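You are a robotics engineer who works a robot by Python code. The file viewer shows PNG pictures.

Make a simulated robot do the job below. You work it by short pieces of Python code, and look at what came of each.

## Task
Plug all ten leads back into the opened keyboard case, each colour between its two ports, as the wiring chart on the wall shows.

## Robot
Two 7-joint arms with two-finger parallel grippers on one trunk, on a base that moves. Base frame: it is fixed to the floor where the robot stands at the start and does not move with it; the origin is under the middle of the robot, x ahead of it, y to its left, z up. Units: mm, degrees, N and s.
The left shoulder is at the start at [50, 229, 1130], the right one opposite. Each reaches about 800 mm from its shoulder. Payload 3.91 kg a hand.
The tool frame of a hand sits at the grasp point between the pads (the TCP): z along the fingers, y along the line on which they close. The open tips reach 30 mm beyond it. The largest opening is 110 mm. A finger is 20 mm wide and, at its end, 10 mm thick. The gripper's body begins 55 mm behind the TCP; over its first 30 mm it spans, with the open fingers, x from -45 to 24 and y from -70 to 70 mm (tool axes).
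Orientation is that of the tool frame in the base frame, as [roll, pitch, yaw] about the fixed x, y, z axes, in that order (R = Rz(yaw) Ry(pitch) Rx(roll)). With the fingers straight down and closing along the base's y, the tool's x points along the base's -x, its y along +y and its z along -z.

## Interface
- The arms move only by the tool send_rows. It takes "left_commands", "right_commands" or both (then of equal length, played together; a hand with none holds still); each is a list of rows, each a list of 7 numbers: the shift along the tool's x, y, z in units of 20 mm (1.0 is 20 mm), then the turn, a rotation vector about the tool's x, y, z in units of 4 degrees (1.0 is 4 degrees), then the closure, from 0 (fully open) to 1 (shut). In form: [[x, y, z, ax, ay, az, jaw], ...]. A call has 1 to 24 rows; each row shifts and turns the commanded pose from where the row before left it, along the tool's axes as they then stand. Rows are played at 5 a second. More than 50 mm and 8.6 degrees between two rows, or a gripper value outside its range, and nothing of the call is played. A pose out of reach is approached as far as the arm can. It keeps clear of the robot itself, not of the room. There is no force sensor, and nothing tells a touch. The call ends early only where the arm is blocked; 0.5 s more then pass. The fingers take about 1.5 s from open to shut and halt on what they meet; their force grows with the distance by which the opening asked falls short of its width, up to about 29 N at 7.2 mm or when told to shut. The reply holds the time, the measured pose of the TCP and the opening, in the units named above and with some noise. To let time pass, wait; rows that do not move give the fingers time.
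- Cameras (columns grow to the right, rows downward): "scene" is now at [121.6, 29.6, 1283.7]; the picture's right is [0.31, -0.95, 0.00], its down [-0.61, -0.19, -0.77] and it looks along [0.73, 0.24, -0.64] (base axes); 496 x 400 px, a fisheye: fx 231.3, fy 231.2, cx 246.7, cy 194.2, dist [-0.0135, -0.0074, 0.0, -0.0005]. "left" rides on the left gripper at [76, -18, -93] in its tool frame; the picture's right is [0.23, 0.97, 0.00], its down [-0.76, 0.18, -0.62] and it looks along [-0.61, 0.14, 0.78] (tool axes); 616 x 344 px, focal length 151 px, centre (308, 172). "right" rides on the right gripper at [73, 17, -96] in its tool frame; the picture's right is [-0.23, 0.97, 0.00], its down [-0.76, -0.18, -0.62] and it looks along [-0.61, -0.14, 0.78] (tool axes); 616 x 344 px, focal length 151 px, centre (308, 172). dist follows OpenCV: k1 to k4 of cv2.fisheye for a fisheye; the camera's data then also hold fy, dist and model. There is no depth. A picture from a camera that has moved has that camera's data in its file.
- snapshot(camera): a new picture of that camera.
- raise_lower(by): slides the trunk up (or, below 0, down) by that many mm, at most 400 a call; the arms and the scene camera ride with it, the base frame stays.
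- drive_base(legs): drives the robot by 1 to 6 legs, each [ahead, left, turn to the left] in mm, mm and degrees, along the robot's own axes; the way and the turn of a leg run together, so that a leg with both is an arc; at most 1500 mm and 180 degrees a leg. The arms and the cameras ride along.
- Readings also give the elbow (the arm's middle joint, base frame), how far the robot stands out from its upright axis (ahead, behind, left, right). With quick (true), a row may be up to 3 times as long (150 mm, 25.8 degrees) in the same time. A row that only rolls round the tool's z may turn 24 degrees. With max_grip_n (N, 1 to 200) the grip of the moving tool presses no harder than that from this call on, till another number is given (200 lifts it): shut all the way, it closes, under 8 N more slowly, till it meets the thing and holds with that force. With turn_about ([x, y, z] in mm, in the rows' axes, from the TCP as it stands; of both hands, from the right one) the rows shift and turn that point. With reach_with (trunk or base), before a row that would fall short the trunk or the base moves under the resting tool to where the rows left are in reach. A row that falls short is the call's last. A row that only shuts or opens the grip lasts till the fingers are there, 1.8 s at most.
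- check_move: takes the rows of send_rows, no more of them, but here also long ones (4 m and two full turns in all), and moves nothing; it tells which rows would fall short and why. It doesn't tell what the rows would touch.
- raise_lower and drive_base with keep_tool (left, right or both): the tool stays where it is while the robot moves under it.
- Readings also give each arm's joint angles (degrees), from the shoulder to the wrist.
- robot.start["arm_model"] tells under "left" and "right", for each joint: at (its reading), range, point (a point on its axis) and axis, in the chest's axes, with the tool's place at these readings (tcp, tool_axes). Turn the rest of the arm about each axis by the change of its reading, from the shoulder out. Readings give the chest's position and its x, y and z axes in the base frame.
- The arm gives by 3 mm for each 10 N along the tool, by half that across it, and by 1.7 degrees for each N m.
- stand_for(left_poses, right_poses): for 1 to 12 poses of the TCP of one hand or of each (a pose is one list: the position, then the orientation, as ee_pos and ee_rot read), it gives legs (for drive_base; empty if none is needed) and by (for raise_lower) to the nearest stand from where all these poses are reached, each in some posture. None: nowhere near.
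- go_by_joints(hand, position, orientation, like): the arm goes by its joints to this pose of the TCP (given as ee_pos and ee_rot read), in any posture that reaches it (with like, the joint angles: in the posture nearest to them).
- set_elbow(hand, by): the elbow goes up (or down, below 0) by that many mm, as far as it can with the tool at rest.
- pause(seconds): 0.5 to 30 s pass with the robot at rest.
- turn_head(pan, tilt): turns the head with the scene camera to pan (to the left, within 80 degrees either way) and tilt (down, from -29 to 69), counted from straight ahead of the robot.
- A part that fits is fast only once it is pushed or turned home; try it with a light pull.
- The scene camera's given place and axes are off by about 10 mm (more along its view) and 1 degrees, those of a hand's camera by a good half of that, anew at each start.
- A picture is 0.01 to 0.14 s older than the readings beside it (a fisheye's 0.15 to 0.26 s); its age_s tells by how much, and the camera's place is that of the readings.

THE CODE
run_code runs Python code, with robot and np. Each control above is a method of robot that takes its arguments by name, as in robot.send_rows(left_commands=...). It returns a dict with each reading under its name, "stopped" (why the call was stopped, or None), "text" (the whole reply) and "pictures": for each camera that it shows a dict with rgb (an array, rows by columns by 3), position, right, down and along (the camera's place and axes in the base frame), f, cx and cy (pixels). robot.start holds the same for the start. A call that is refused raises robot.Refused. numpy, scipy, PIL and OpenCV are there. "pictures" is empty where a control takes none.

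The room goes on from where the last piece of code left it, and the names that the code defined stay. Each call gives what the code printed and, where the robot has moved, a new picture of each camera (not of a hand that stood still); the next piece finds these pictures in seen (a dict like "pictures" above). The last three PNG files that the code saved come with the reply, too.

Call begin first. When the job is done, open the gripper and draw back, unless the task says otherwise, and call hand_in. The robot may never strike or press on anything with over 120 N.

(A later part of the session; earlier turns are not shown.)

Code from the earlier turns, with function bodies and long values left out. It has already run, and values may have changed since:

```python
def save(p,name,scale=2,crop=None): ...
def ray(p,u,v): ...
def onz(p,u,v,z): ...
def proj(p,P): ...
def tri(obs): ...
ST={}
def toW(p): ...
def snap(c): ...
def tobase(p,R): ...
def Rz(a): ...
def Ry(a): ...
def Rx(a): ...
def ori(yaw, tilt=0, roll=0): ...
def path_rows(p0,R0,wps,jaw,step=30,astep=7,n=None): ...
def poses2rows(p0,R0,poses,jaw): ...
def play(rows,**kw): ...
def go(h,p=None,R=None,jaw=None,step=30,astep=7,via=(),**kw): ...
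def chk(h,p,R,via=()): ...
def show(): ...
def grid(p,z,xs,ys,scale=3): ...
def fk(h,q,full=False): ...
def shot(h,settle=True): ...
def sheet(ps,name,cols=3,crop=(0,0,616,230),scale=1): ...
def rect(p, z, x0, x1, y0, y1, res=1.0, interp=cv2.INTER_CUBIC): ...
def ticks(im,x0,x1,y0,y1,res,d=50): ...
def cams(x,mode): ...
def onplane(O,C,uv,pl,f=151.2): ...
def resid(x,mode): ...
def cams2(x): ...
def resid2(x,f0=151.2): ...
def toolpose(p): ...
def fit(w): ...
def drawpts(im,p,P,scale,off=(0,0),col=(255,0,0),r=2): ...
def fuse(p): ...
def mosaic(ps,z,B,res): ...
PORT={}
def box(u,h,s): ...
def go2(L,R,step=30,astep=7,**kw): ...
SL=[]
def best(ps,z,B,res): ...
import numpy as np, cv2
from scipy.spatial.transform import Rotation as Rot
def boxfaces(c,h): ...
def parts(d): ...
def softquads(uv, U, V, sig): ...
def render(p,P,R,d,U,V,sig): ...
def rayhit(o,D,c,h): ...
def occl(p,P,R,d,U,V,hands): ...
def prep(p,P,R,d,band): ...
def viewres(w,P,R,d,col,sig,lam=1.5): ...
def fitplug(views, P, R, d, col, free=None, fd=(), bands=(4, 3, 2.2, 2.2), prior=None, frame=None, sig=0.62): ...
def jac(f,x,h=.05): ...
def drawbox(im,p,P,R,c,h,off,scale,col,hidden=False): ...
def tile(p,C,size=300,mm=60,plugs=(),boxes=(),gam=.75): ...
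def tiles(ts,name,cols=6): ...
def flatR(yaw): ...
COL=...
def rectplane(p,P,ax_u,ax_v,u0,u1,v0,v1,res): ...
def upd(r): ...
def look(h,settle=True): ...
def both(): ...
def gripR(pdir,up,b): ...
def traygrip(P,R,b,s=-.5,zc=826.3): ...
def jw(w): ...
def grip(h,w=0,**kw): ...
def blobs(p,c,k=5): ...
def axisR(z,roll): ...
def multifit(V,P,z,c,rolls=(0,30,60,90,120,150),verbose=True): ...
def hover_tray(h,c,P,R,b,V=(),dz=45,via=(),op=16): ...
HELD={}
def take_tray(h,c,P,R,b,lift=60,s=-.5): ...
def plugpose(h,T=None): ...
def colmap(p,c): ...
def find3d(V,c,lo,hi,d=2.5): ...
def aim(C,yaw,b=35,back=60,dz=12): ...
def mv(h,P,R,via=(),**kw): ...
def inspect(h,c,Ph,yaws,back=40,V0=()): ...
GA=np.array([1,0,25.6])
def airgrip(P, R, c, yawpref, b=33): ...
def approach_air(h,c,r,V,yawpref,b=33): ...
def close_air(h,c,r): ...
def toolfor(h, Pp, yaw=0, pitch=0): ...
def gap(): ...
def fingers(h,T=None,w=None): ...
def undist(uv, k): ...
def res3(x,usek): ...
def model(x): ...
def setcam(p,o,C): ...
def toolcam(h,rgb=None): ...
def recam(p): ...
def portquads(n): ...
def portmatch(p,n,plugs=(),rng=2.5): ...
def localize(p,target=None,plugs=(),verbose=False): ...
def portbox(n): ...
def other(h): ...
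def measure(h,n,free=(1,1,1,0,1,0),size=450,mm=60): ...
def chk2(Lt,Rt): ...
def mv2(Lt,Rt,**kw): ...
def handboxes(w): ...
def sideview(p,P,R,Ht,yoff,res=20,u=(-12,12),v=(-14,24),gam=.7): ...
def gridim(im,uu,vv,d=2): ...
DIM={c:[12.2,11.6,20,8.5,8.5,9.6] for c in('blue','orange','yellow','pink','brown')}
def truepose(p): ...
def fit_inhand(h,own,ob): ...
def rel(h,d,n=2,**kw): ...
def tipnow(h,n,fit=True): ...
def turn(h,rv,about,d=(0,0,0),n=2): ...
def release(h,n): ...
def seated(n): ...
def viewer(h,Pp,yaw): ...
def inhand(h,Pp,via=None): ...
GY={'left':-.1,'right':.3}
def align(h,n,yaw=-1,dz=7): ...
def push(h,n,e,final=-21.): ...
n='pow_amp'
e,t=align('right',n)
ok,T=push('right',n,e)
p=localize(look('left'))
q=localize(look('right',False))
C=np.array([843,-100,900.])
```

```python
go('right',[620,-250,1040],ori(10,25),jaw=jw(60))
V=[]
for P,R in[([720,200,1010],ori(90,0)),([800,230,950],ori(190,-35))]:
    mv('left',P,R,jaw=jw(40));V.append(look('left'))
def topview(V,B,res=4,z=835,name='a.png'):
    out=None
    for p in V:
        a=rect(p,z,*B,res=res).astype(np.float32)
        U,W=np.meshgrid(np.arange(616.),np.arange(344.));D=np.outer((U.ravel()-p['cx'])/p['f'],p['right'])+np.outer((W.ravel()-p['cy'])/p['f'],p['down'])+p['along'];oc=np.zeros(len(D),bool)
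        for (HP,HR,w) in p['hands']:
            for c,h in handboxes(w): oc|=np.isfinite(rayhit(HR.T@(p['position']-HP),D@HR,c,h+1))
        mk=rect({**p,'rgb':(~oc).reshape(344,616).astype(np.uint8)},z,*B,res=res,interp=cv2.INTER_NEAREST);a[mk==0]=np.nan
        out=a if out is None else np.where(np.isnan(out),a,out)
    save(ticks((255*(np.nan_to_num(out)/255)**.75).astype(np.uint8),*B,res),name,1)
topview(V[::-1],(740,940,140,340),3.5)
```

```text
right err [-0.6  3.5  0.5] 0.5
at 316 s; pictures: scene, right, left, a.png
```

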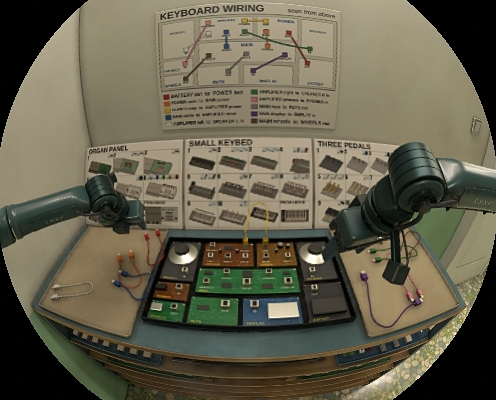

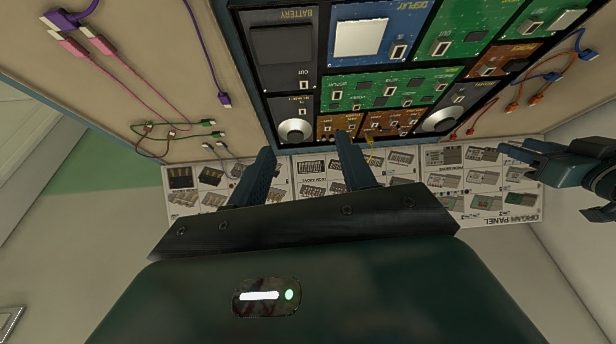

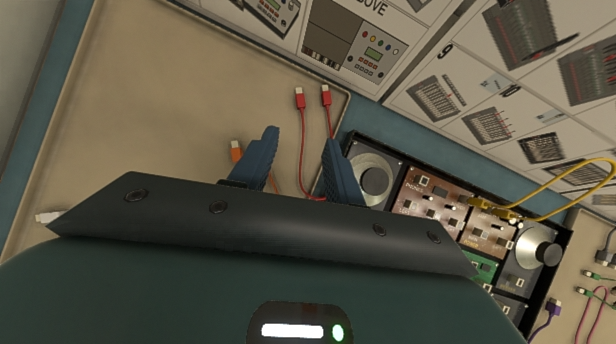

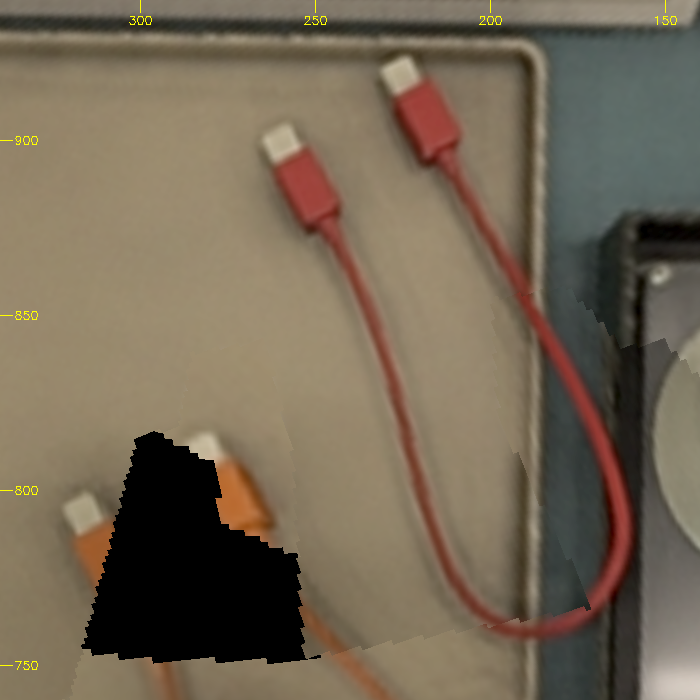

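```python
c='red'
r=fitplug(V,[887,253,830.5],flatR(28),DIM[c],COL[c]);print(r[0].round(1),r[1].round(2),r[3])
H=hover_tray('left',c,np.array([*r[0][:2],830.5]),flatR(np.degrees(np.arctan2(r[1][1,2],r[1][0,2]))),36)
T=[tile(H[2],H[0],400,100,plugs=[(H[0],H[1],DIM[c])])]
T+=take_tray('left',c,H[0],H[1],36)
def ownfit(h,free_pitch=False):
    p=look(h);P,R,d=plugpose(h);v=P-p['position'];v/=np.linalg.norm(v);y=ST[h][1][:,1];F=np.stack([y,np.cross(v,y),v],1)
    r=fitplug([p],P,R,d,COL[HELD[h]['c']],free=[0,1,0,0,0,0],frame=F,bands=(4,3,2.2));g=ST[h][1].T@(r[0]-ST[h][0]);print('ownfit',g.round(2),HELD[h]['g'].round(2),round(r[3],1));HELD[h]['g']=g
    return tile(p,r[0]+R[:,2]*5,400,60,plugs=[r[:3]])
T.append(ownfit('left'))
go('left',[800,240,1120],ori(190,-50),step=20)
go('left',[700,140,1290],ori(110,-45),step=25)
go('left',[680,-40,1330],ori(90,-45),step=25);show()
tiles(T,'a.png')
```

```text
[886.3 252.9 829.7] [[-0.5   0.07  0.86]
 [ 0.85 -0.13  0.51]
 [ 0.15  0.99  0.  ]] 6.562101473942496
plug [886.1 251.8 830.5] [0.87 0.49 0.  ] 4.9 [  85.    40.9 -105.4   81.4 -149.4   64.4   95.2] [ 511.  338. 1111.]
left err [ 1.3 -1.1 -1.3] 0.4
at [-0.7  0.2  0.1]
left width 11.5
[-6.8  0.  28.8]
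ownfit [-6.43  0.   28.98] [-6.81  0.   28.76] 9.6
left err [ 0.5  0.2 -2.9] 0.2
left err [-0.9 -0.9  2.1] 0.5
left [ 679.1  -40.9 1332.1] z [ 0.01 -0.71 -0.7 ] x [-0.   -0.7   0.71] w 11.5 q [119.9  25.  -72.7  65.5 -47.1  89.3 -30.9] elb [ 513.  266. 1279.]
right [ 619.2 -246.2 1040. ] z [ 0.42  0.07 -0.9 ] x [-0.89 -0.16 -0.43] w 59.5 q [ 115.1   53.6  -99.4  131.   -95.2   79.1 -111.5] elb [ 445. -546. 1213.]
chest [ 215.7  -79.8 1130.3] t 330.1
at 330 s; pictures: scene, left, a.png
```

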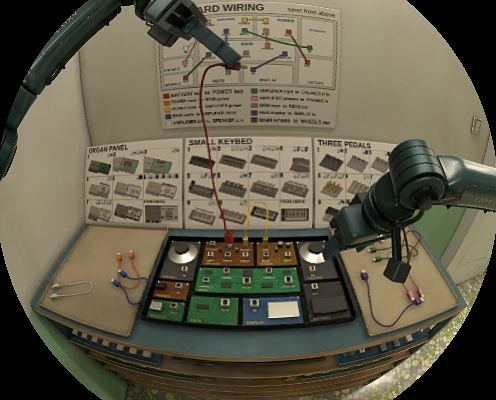

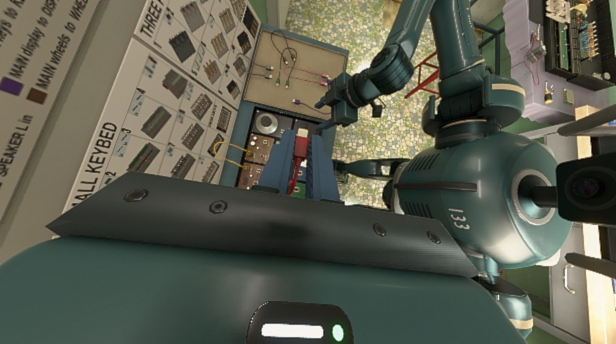

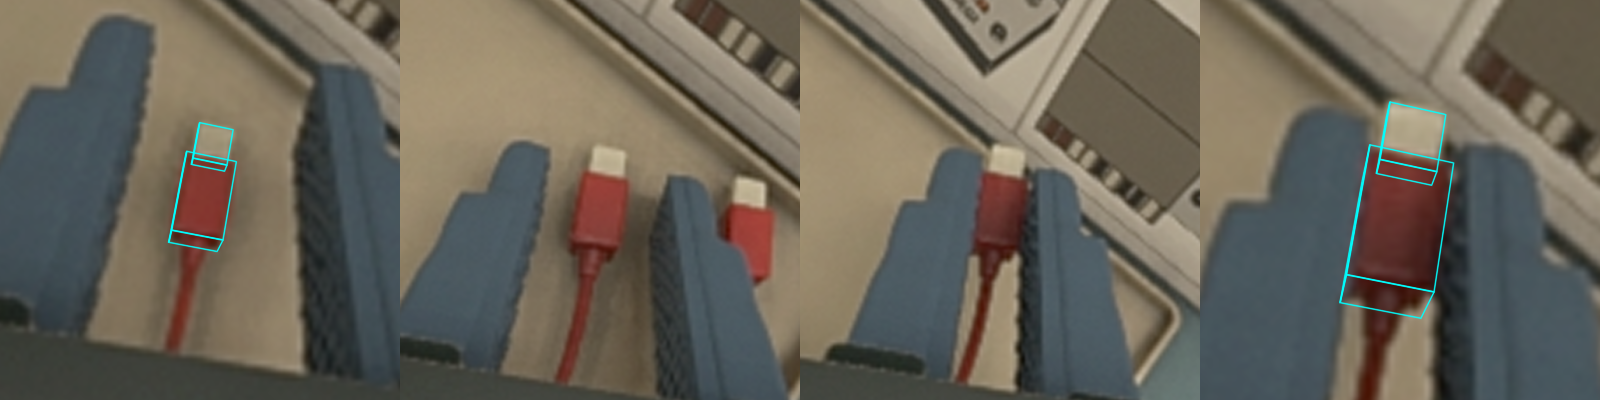

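```python
def locate(h,c,C,yaws=(10,),rng=(60,60,70)):
    C=np.array(C,float);V=[]
    for y in yaws:
        if mv(h,*aim(C,y,back=110,dz=20),jaw=jw(90)): V.append(look(h))
    s=snap('scene');Ph,sc=find3d(V+[s],c,C-rng,C+rng);print('found',Ph,round(sc,2))
    return Ph,[tile(p,Ph,300,100) for p in V+[s]]
Ph,T=locate('right',c,[680,-15,1000],(45,10))
r,V=inspect('right',c,Ph,[-20,20,58])
tiles(T+[tile(p,r[0],300,60,plugs=[r[:3]]) for p in V],'a.png')
```

```text
found [ 677.5    0.  1017.5] -0.91
right err [-1.5 -0.   1.3] 0.2
blob [ 676.25    1.25 1021.25] -0.75
[ 675.6    2.8 1017.7] z [-0.02  0.12 -0.99] x [ 0.92 -0.38 -0.06] 10.75
[ 675.6    2.8 1017.7] z [-0.02  0.12 -0.99] x [ 0.92 -0.38 -0.06] 10.78
[ 675.7    2.9 1017.6] z [-0.02  0.13 -0.99] x [-0.38 -0.92 -0.11] 11.68
[ 675.7    2.9 1017.6] z [-0.02  0.13 -0.99] x [-0.38 -0.92 -0.11] 11.69
[ 675.2    2.5 1018.1] z [-0.02  0.03 -1.  ] x [ 0.72 -0.69 -0.04] 13.67
[ 675.8    2.9 1018. ] z [ 0.03  0.06 -1.  ] x [-0.74 -0.67 -0.06] 14.66
at 343 s; pictures: scene, right, a.png
```

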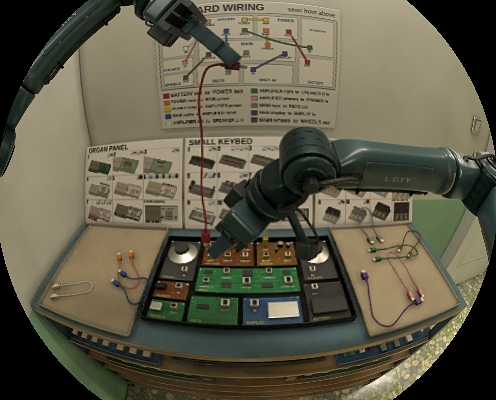

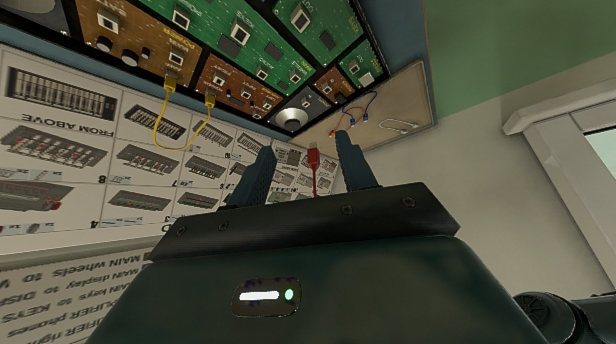

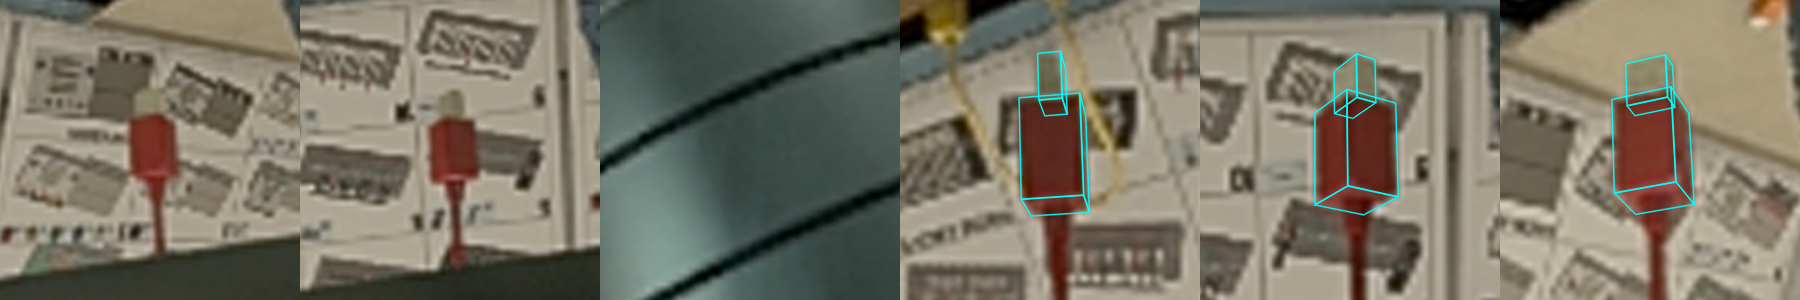

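```python
mv('right',*aim(r[0],15,back=45,dz=8))
r2,T=approach_air('right',c,r,V,0)
T.append(close_air('right',c,r2));p=look('right',False);T.append(tile(p,plugpose('right')[0],400,60))
tiles(T,'a.png');show();print(gap())
```

```text
yaw -22
moved [-0.6 -0.5  0.6] 12.1
in hand [ 1.1 -0.5 25.6] 12.4
right width 11.3
left [ 679.7  -40.5 1332.9] z [ 0.01 -0.71 -0.7 ] x [-0.   -0.7   0.71] w 11.5 q [120.8  25.3 -74.3  65.4 -45.8  88.7 -31.4] elb [ 510.  262. 1284.]
right [ 663.5    4.6 1041.3] z [ 0.48 -0.11 -0.87] x [-0.78  0.38 -0.49] w 11.3 q [111.3  -3.1 -97.2  90.  -97.5  89.7 -63.2] elb [ 555. -273. 1241.]
chest [ 215.2  -79.7 1131.5] t 350.6
295.0
at 351 s; pictures: scene, right, a.png
```

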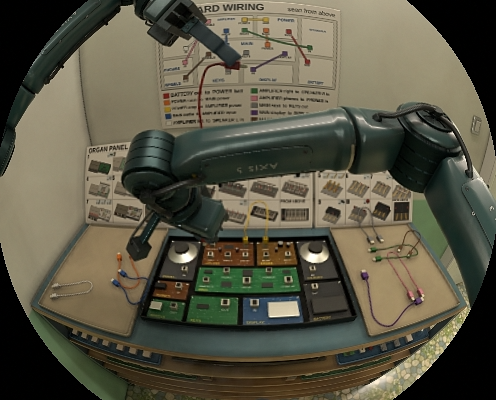

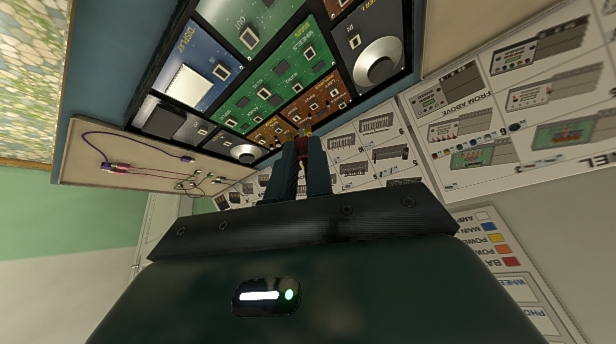

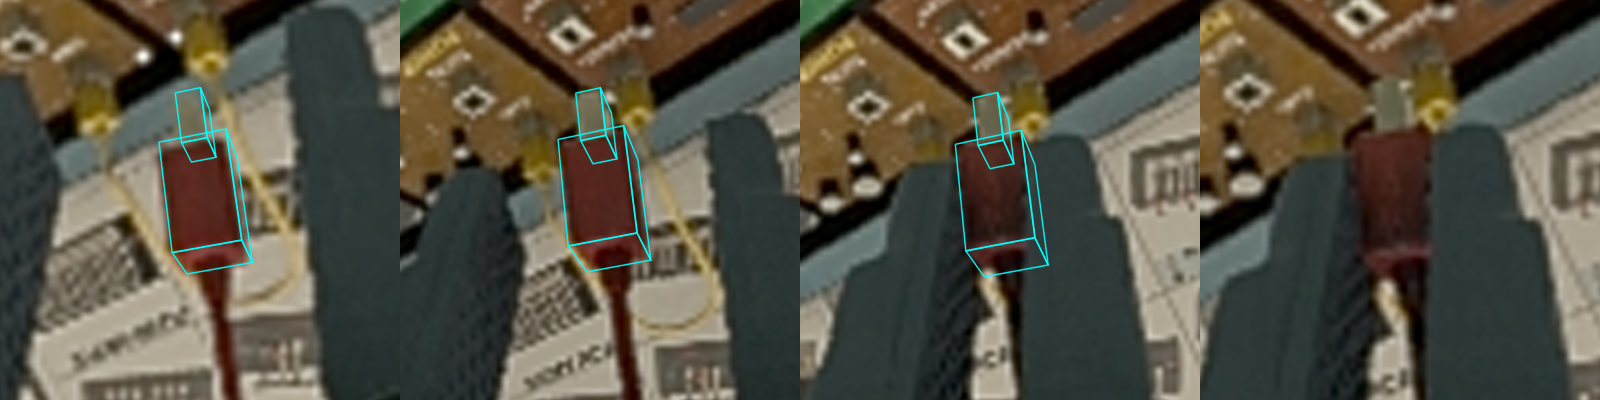

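```python
mv2(([680,-20,1270],ori(90,-45)),toolfor('right',[690,-110,1010],0),step=20);print(gap())
mv2(([660,20,1130],ori(90,-45)),toolfor('right',[690,-180,990],0),step=20);print(gap())
R0=ori(90,-45);P0=np.array([660,20,1130.])
mv('left',P0-[0,0,60],R0@Rz(-180),via=[(P0-[0,0,20*k],R0@Rz(-60*k)) for k in(1,2)]);print(gap(),ST['left_q'])
C=np.array([690,-180,990.])
mv('left',*toolfor('left',C+[-85,155,-25],232));print(gap());show()
own=look('right');ob=look('left',False)
T=fit_inhand('right',own,ob);tiles(T,'a.png')
```

```text
248.0
218.0
189.0 [ 119.3   49.9 -114.2  105.6  -37.9   51.9  126.8]
179.0
left [617.3  -7.6 986. ] z [-0.36 -0.46 -0.81] x [ 0.49  0.64 -0.59] w 11.5 q [ 107.5   36.8 -111.6   99.3  -41.2   67.9   99.5] elb [ 515.  323. 1200.]
right [ 677.1 -179.6 1012.4] z [ 0.55 -0.   -0.83] x [-0.83  0.   -0.55] w 11.3 q [ 112.5   34.5 -106.3  121.2 -110.    76.2  -89.3] elb [ 515. -465. 1228.]
chest [ 217.3  -79.7 1131. ] t 362.3
right loc [-0.3 -0.1 -0.5 -0.   0.1 -0. ] 8 rms 0.04 []
left loc [ 0.1 -0.3 -0.1 -0.  -0.  -0. ] 5 rms 0.04 []
g [ 0.85  0.62 25.66] was [ 1.1  0.  25.6] b 34.9 cost 9.0
at 363 s; pictures: scene, right, left, a.png
```

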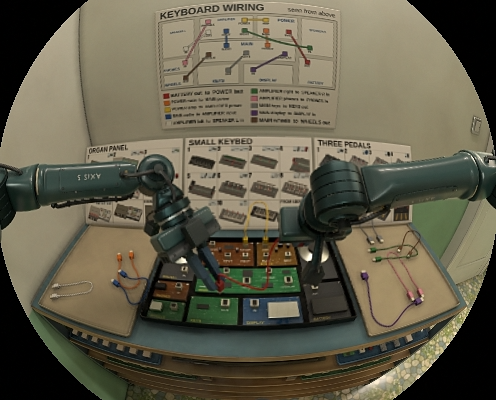

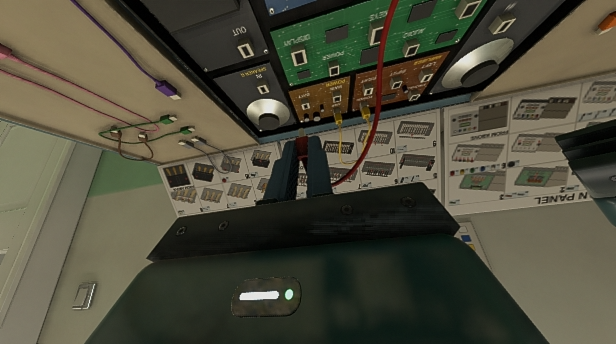

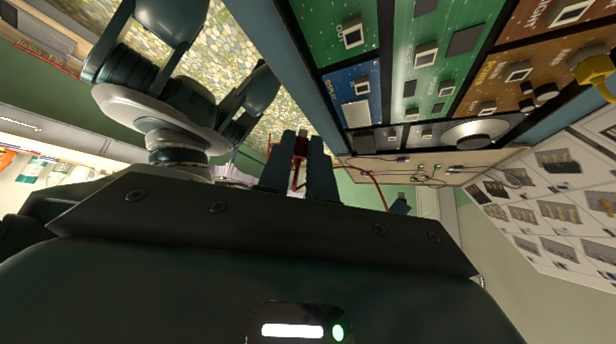

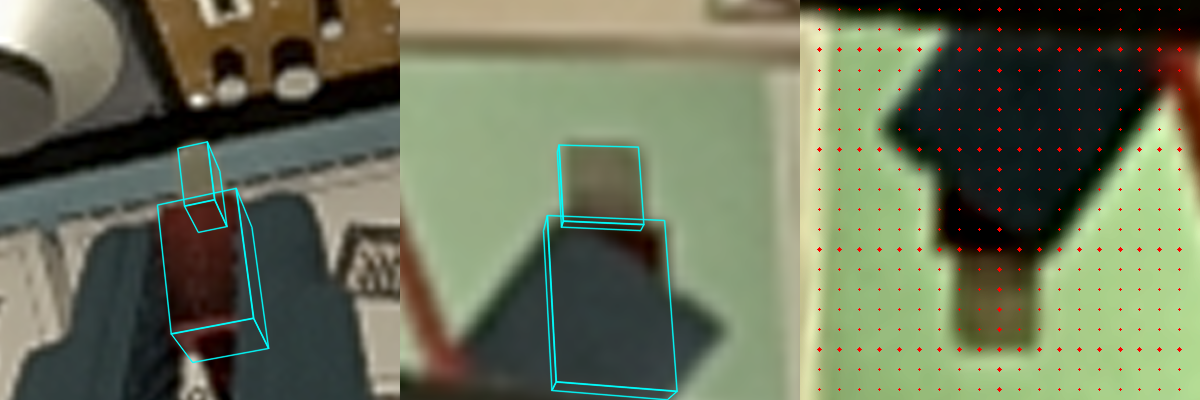

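```python
def shift_h(h,dh):
    z=HELD[h]['R'][:,2];HELD[h]['g']=HELD[h]['g']+dh*np.cross([0,1.,0],z)
shift_h('right',-.3)
n='pow_batt'
mv2(toolfor('left',[680,-10,1000],255),toolfor('right',[785,-186,920],-1),step=20);print(gap())
e,t=align('right',n);ok,T=push('right',n,e);tiles([t]+T,'a.png');print(ok)
```

```text
219.0
right loc [-0.4 -0.6  0.6  0.1  0.   0.1] 8 rms 0.11 [(array([-0.06, -0.05]), np.float64(0.89))]
tip-port [-0.04 -0.21  8.21] axis [ 0.005  0.007 -1.   ] slip [0.  0.4 0. ]
right loc [ 0.2  0.1  0.7  0.1 -0.   0. ] 7 rms 0.09 []
tip-port [ 0.06 -0.2   0.99] axis [ 0.005  0.007 -1.   ] 
right loc [-0.2 -0.2  0.8  0.1 -0.  -0. ] 7 rms 0.14 []
tip-port [ 0.38 -0.21 -1.87] axis [ 0.01   0.006 -1.   ] slip [0.  0.4 0. ]
NOT IN
False
at 370 s; pictures: scene, right, left, a.png
```

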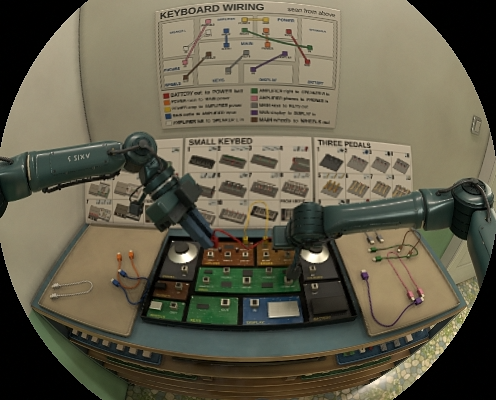

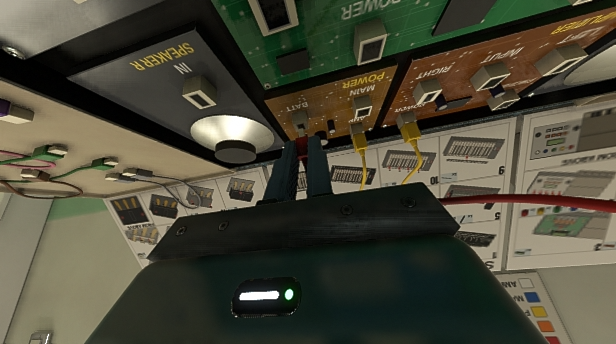

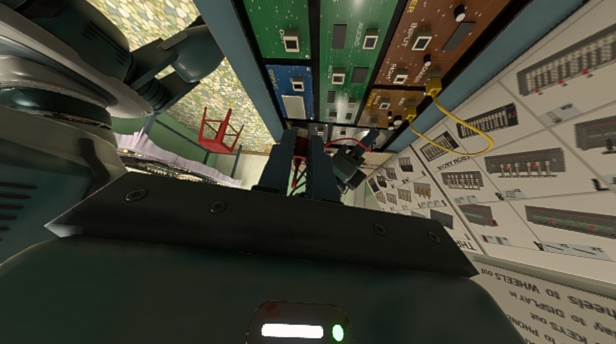

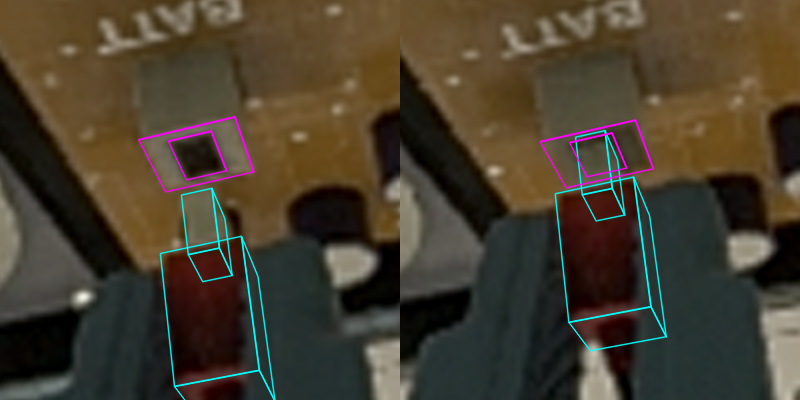

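```python
def square(h,n,yaw):
    P,R,d=plugpose(h);Rt=toolfor(h,P,yaw)[1];rv=np.degrees(Rot.from_matrix(Rt@ST[h][1].T).as_rotvec())
    if np.linalg.norm(rv)>.3: turn(h,rv,P+R[:,2]*20)
def center(h,n):
    for i in range(4):
        e,p,t=tipnow(h,n)
        if np.linalg.norm(e[:2])<.45: break
        rel(h,[-e[0]*.8,-e[1]*.8,0])
    return e,t
def align(h,n,yaw=-1,dz=7):
    HELD[h]['g'][1]=GY[h]
    go(h,*toolfor(h,PORT[n]+[0,0,20+dz],yaw),step=10);square(h,n,yaw)
    return center(h,n)
def push(h,n,e,final=-21.):
    zc=e[2];T=[]
    rel(h,[0,0,1.5-zc],n=3);e,p,t=tipnow(h,n,False);zc=e[2]
    if np.linalg.norm(e[:2])>.5: rel(h,[-e[0]*.8,-e[1]*.8,0])
    rel(h,[0,0,-5-zc],n=3);zc=-5;e,p,t=tipnow(h,n);T.append(t)
    if e[2]>-1.3: print('NOT IN');rel(h,[0,0,10],n=3);return False,T
    for z in(-12,-17,final):
        rel(h,[0,0,z-zc],n=3);zc=z;print('cmd',z,end=' ');e,p,t=tipnow(h,n)
        if z==-12 and e[2]>-3.2: print('STUCK');rel(h,[0,0,17],n=4);return False,T+[t]
    T.append(t);ok=e[2]<-9.6
    rel(h,[0,0,(e[2]-.7)-zc],n=3);e,p,t=tipnow(h,n,False)
    return ok,T
GY['right']=.4
e,t=align('right',n);ok,T=push('right',n,e);tiles([t]+T,'a.png');print(ok)
```

```text
right loc [ 0.2 -0.4  0.7  0.  -0.   0. ] 8 rms 0.08 [(array([-0.03, -0.01]), np.float64(0.9))]
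tip-port [ 0.03 -0.01  7.02] axis [-0.004 -0.001 -1.   ] slip [-0.1  0.2 -0.2]
right loc [-0.2  0.5  0.8  0.1 -0.   0. ] 7 rms 0.1 []
tip-port [ 0.22 -0.05  2.17] axis [-0.004 -0.001 -1.   ] 
right loc [ 0.1  0.   1.1  0.1 -0.   0. ] 7 rms 0.11 []
tip-port [ 0.13 -0.01 -3.36] axis [-0.001 -0.001 -1.   ] slip [0.3 0.2 0.5]
cmd -12 right loc [-0.3  0.1  0.5  0.1 -0.   0. ] 7 rms 0.13 []
tip-port [ 0.24  0.05 -5.64] axis [ 0.007 -0.002 -1.   ] slip [0.1 0.1 0.3]
cmd -17 right loc [-0.9  0.4  0.5  0.1 -0.   0. ] 6 rms 0.08 []
tip-port [ 0.26  0.08 -9.82] axis [ 0.007 -0.002 -1.   ] slip [-0.2 -0.2 -0.4]
cmd -21.0 right loc [ 0.1 -0.1  0.8  0.  -0.   0.1] 7 rms 0.12 []
tip-port [ 0.31  0.16 -9.91] axis [ 0.011 -0.004 -1.   ] slip [-0.2 -0.1 -0.4]
right loc [-0.6  0.   1.1  0.1 -0.   0.1] 6 rms 0.09 []
tip-port [ 0.2   0.13 -9.91] axis [-0.003 -0.001 -1.   ] 
True
at 380 s; pictures: scene, right, a.png
```

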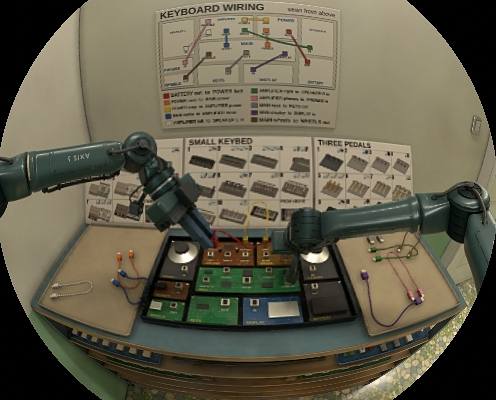

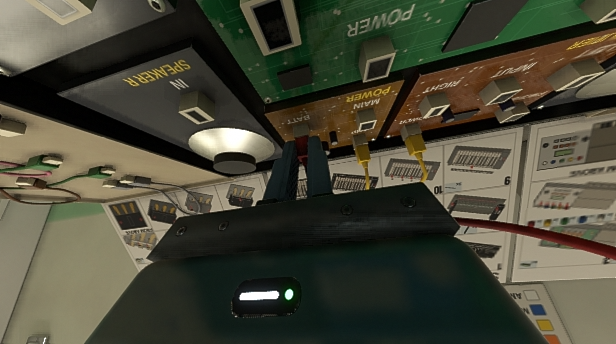

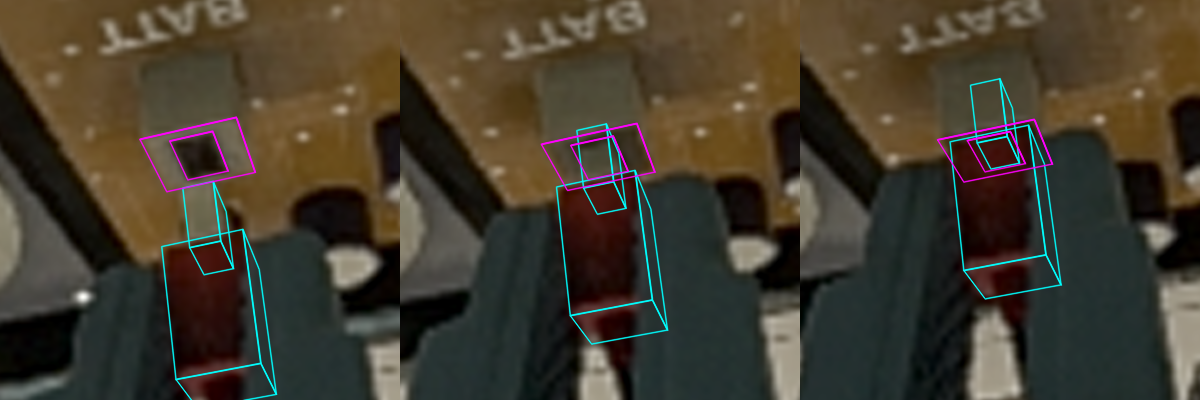

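```python
GY['right']=.3
release('right',n)
go('right',[640,-400,980],ori(20,30),via=[([700,-230,950],ori(0,33))],step=20)
n='batt'
mv('left',*toolfor('left',[681,-230,930],269),via=[toolfor('left',[680,-130,980],262)],step=20);show()
e,t=align('left',n,269);q=localize(look('right',False),n,[plugpose('left')])
tiles([t,tile(q,PORT[n]+[0,0,10],400,60,plugs=[plugpose('left')],boxes=portbox(n)),tile(q,PORT['pow_batt']+[0,0,10],400,60,plugs=[seated('pow_batt')])],'a.png')
```

```text
right width 25.3
right err [ 2.1  0.3 -0.8] 0.4
left err [-2.6  1.   0.5] 0.3
left [ 678.7 -206.7  950.1] z [-0.01 -0.59 -0.81] x [ 0.01  0.81 -0.59] w 11.5 q [ 108.7    4.4 -119.8   83.   -42.2   34.6  141.5] elb [ 564.  156. 1224.]
right [ 641.9 -399.6  979.3] z [ 0.47  0.17 -0.86] x [-0.81 -0.3  -0.5 ] w 25.3 q [ 115.2   84.4 -113.3  126.2  -99.2   62.1 -155.6] elb [ 312. -616. 1142.]
chest [ 215.2  -79.4 1128.8] t 388.9
left loc [ 0.6  0.2 -0.   0.  -0.   0. ] 1 rms 0.05 []
tip-port [1.62 0.85 6.1 ] axis [-0.003 -0.006 -1.   ] slip [-0.1  0.  -0. ]
left loc [ 0.2  0.2 -0.2  0.  -0.   0. ] 1 rms 0.04 []
tip-port [ 1.02 -1.41  5.73] axis [-0.005 -0.006 -1.   ] slip [-0.  0. -0.]
left loc [ 0.5 -0.   0.4 -0.  -0.   0. ] 1 rms 0.06 []
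tip-port [-0.3   0.57  6.15] axis [-0.004 -0.006 -1.   ] slip [-0.1  0.  -0.1]
left loc [ 0.7  0.1  0.3 -0.  -0.   0. ] 1 rms 0.06 []
tip-port [-0.12 -1.12  5.7 ] axis [-0.003 -0.006 -1.   ] slip [-0.1  0.  -0. ]
right loc [ 0.2  0.4  0.7  0.1 -0.1  0. ] 2 rms 0.06 [(array([0.04, 0.1 ]), np.float64(0.71))]
at 396 s; pictures: scene, right, left, a.png
```

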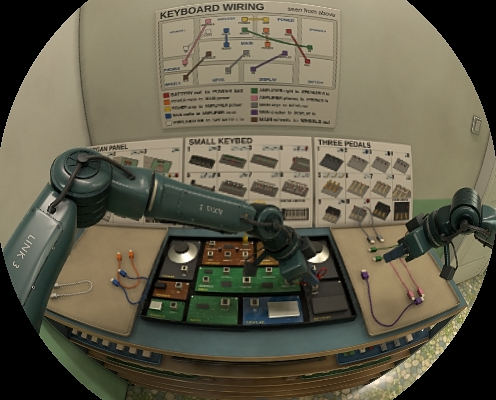

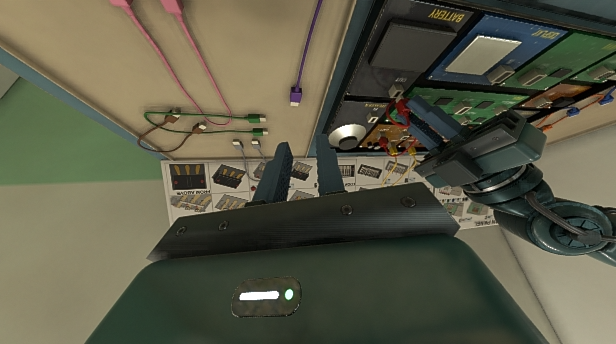

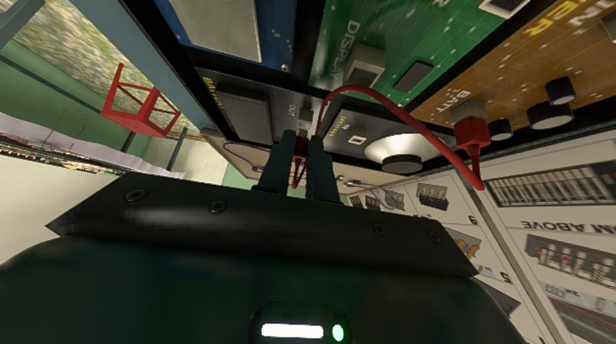

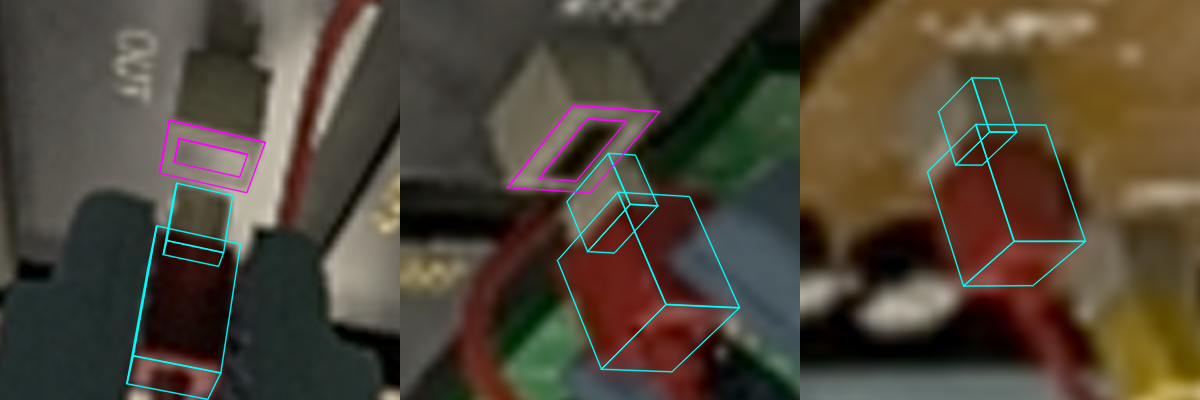

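```python
def twoview(h,n,update=True):
    own=look(h);ob=look(other(h),False);pl=[plugpose(k) for k in HELD]
    for p in(own,ob): localize(p,n,pl)
    Ht=truepose(own);P,R,d=plugpose(h,Ht)
    r=fitplug([own,ob],P,R,d,COL[HELD[h]['c']],free=[1,1,1,0,0,0],frame=Ht[1],bands=(3,2.2,2.2));e=r[0]+r[1][:,2]*20-PORT[n]
    g=Ht[1].T@(r[0]-Ht[0]);print('2view tip-port',e.round(2),'g',g.round(2),HELD[h]['g'].round(2),round(r[3],1))
    if update: HELD[h]['g']=g
    return e,[tile(p,PORT[n]+[0,0,10],400,50,plugs=[r[:3]],boxes=portbox(n)) for p in(own,ob)]
e,T=twoview('left',n);tiles(T,'a.png')
```

```text
left loc [ 0.7 -0.1  0.6 -0.  -0.   0. ] 1 rms 0.08 []
right loc [ 0.2  0.4  0.7  0.1 -0.1  0. ] 2 rms 0.06 [(array([0.04, 0.1 ]), np.float64(0.71))]
2view tip-port [0.18 0.36 5.57] g [-6.54 -0.21 29.54] [-6.43 -0.1  28.98] 8.4
at 396 s; pictures: scene, a.png
```

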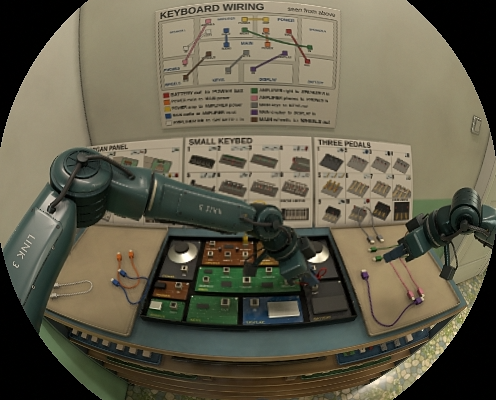

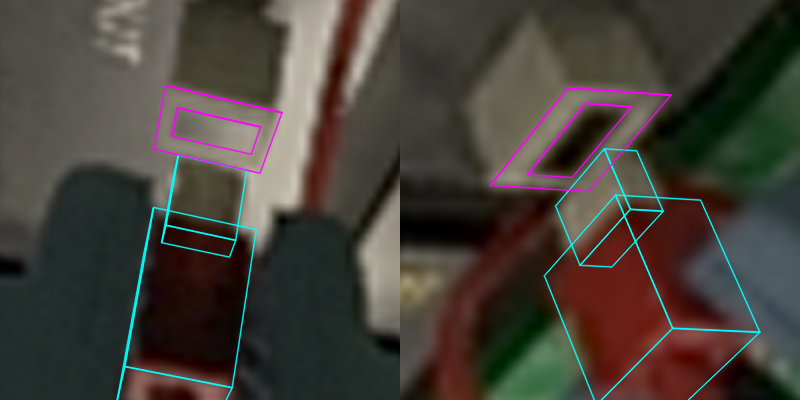

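```python
ok,T=push('left',n,e);q=localize(look('right',False),n,[plugpose('left')]);T.append(tile(q,PORT[n]+[0,0,8],400,60));tiles(T,'a.png');print(ok)
```

```text
left loc [ 0.3  0.1  0.   0.  -0.   0. ] 1 rms 0.03 []
tip-port [0.15 0.5  2.03] axis [-0.004 -0.005 -1.   ] 
left loc [ 0.7 -0.3  0.3 -0.  -0.   0. ] 2 rms 0.26 []
tip-port [-0.3   0.06 -2.82] axis [-0.003 -0.011 -1.   ] slip [-0.1  0.1 -0.2]
cmd -12 left loc [ 0.5 -0.   0.5 -0.  -0.   0. ] 2 rms 0.09 []
tip-port [ 0.24 -0.45 -6.07] axis [ 0.001 -0.018 -1.   ] slip [-0.1  0.1 -0.3]
cmd -17 left loc [ 0.7 -0.   0.6 -0.  -0.   0. ] 2 rms 0.11 []
tip-port [  0.12  -0.34 -10.14] axis [ 0.    -0.018 -1.   ] slip [-0.3  0.2 -0.4]
cmd -21.0 left loc [ 0.7  0.   0.3 -0.  -0.   0. ] 2 rms 0.07 []
tip-port [  0.05  -0.18 -10.04] axis [ 0.    -0.025 -1.   ] slip [-0.3  0.2 -0.4]
left loc [-0.1 -0.3  0.1 -0.   0.  -0. ] 2 rms 0.26 []
tip-port [-0.03  0.26 -9.89] axis [ 0.001 -0.007 -1.   ] 
right loc [ 0.1  0.2  0.3  0.  -0.   0. ] 1 rms 0.1 []
True
at 405 s; pictures: scene, left, a.png
```

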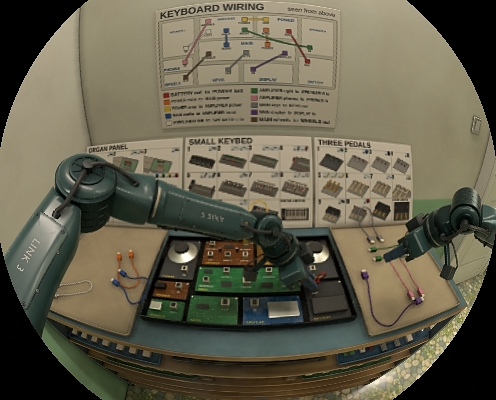

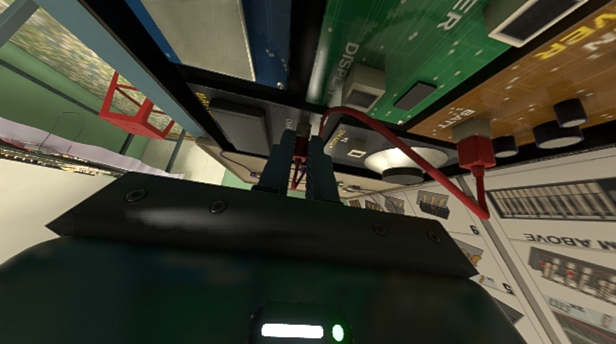

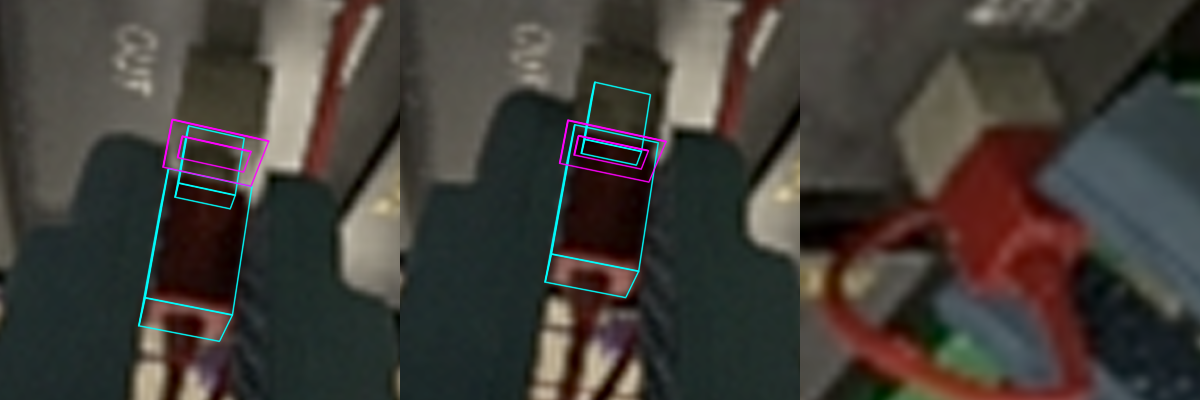

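```python
release('left',n)
P,R=ST['left'];go('left',P-R[:,2]*50+[0,0,10],R,step=15)
p=localize(look('left'));q=localize(look('right',False))
go('left',[640,20,1060],ori(200,5),step=25)
upd(robot.turn_head(pan=-5,tilt=45));s=snap('scene')
tiles([tile(k,np.array([730,-215,865.]),600,220) for k in(p,q,s)],'a.png')
```

```text
left width 25.7
left err [ 1.1  1.3 -1.4] 0.1
left loc [-0.2 -0.6  0.1 -0.   0.  -0. ] 3 rms 0.01 []
right loc [ 0.1  0.1  0.2  0.  -0.   0. ] 1 rms 0.08 []
left err [-1.8 -0.4  1.8] 0.3
at 412 s; pictures: scene, left, a.png
```

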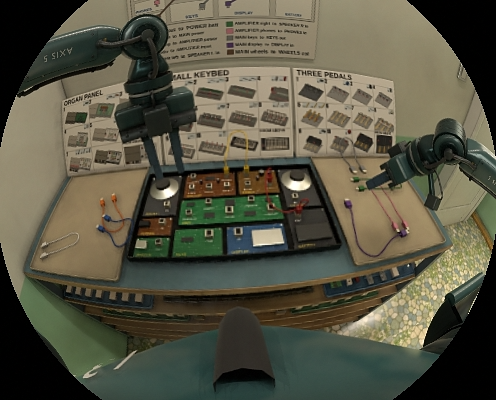

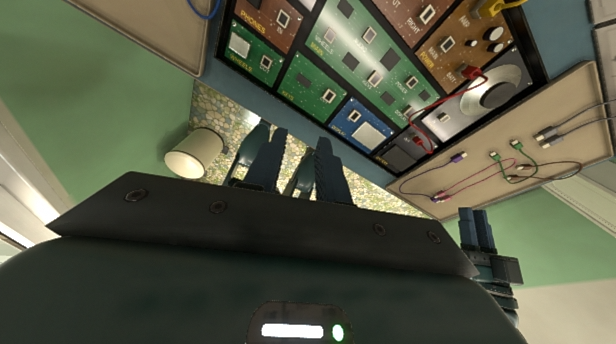

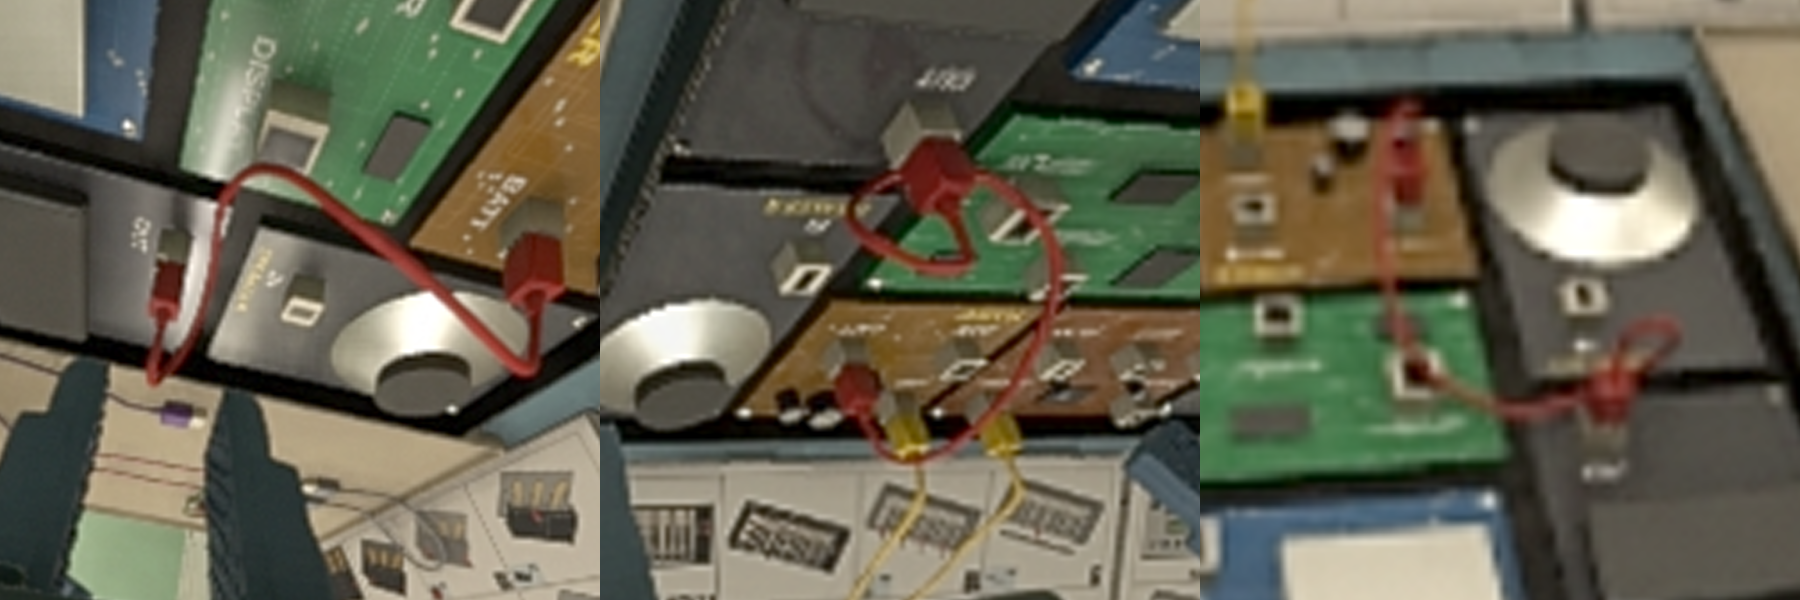

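```python
go('right',[620,-300,1040],ori(10,25),jaw=jw(60))
V=[]
for P,R in[([680,220,960],ori(180,-10)),([730,260,940],ori(200,-35))]:
    mv('left',P,R,jaw=jw(40));V.append(look('left'))
topview(V[::-1]+[SL[1]],(620,860,140,380),3.3)
c='orange'
for P,y in[([798,274,830.5],28),([783,310,830.5],28)]:
    r=fitplug(V,P,flatR(y),DIM[c],COL[c]);print(r[0].round(1),r[1][:,2].round(2),r[1][:,1].round(2),r[3])
```

```text
right err [-1.1 -1.8  0.8] 0.4
left err [-1.2 -0.9 -1.9] 0.2
[793.7 273.3 830.9] [0.89 0.45 0.03] [ 0.07 -0.21  0.98] 7.379216939964966
[779.5 309.8 830.6] [ 0.88  0.47 -0.02] [ 0.02 -0.    1.  ] 5.901579709132353
at 418 s; pictures: scene, right, left, a.png
```

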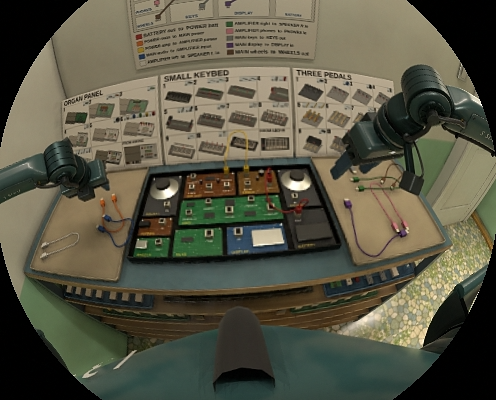

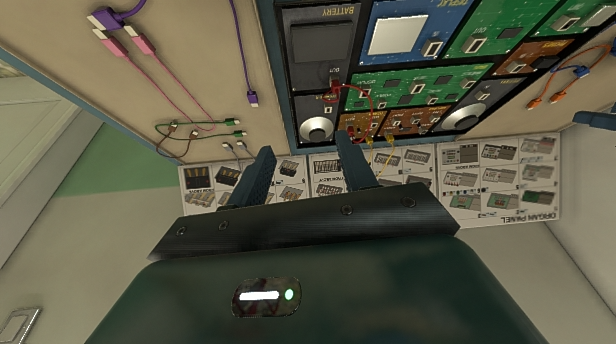

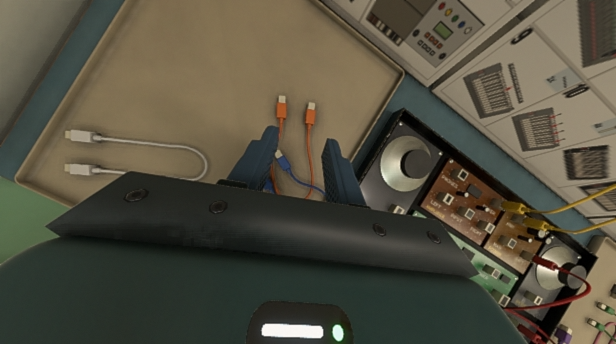

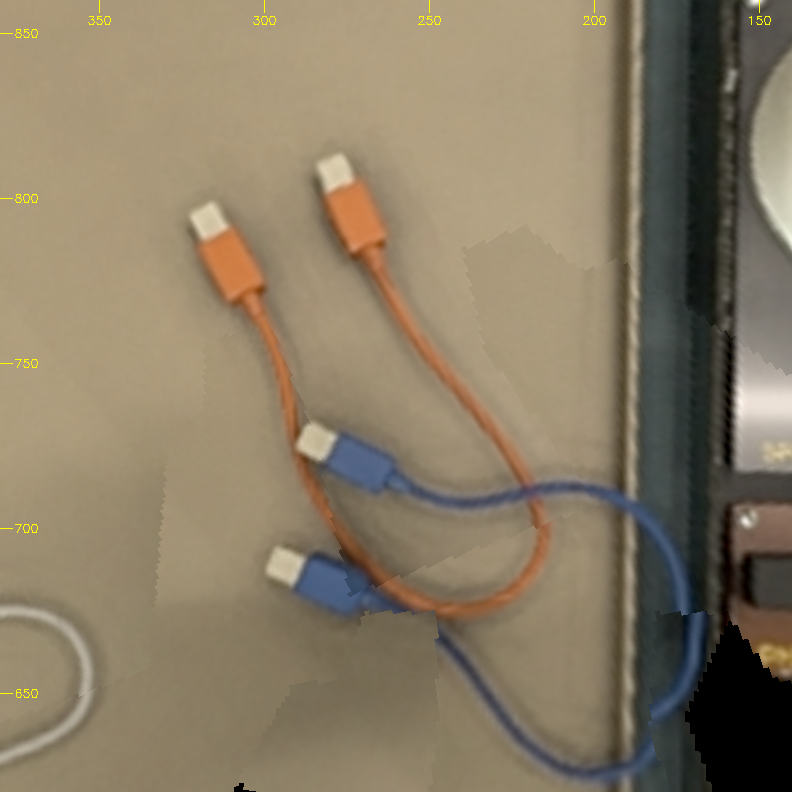

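```python
def pick(h,c,P,yaw,b=35,via=()):
    H=hover_tray(h,c,np.array([P[0],P[1],830.5]),flatR(yaw),b,via=via)
    T=[tile(H[2],H[0],400,100,plugs=[(H[0],H[1],DIM[c])])]
    T+=take_tray(h,c,H[0],H[1],b,lift=50)[1:];T.append(ownfit(h));return T
T=pick('left',c,[779.5,309.8],28)
upd(robot.turn_head(pan=20,tilt=40))
S=[]
for P in([730,370,960],[670,380,1020],[640,370,1090],[640,330,1200]):
    mv('left',P,ori(165,-45),step=12);S.append(snap('scene'))
tiles(T,'a.png');tiles([tile(s,np.array([680,290,900.]),450,400) for s in S],'b.png');show()
```

```text
plug [779.1 309.5 830.5] [0.88 0.48 0.  ] 4.6 [  98.6   60.5 -124.5  108.6 -156.8   64.1  105.9] [ 435.  411. 1143.]
at [0.3 0.8 0.5]
left width 11.9
[-7.2  0.  27.6]
left err [-1.5 -1.5 -0.6] 0.4
ownfit [-6.84 -0.   27.88] [-7.23  0.   27.65] 8.8
left [ 639.7  329.6 1199.5] z [ 0.68 -0.18 -0.71] x [ 0.68 -0.19  0.71] w 11.9 q [128.8  87.2 -88.2 109.2 -81.6  83.   10.3] elb [ 292.  458. 1148.]
right [ 619.3 -301.1 1040.6] z [ 0.41  0.07 -0.91] x [-0.89 -0.15 -0.42] w 60.3 q [ 125.4   63.7 -109.9  131.2  -91.3   75.4 -122.3] elb [ 393. -578. 1210.]
chest [ 216.   -80.2 1125.3] t 435.7
at 436 s; pictures: scene, left, a.png, b.png
```

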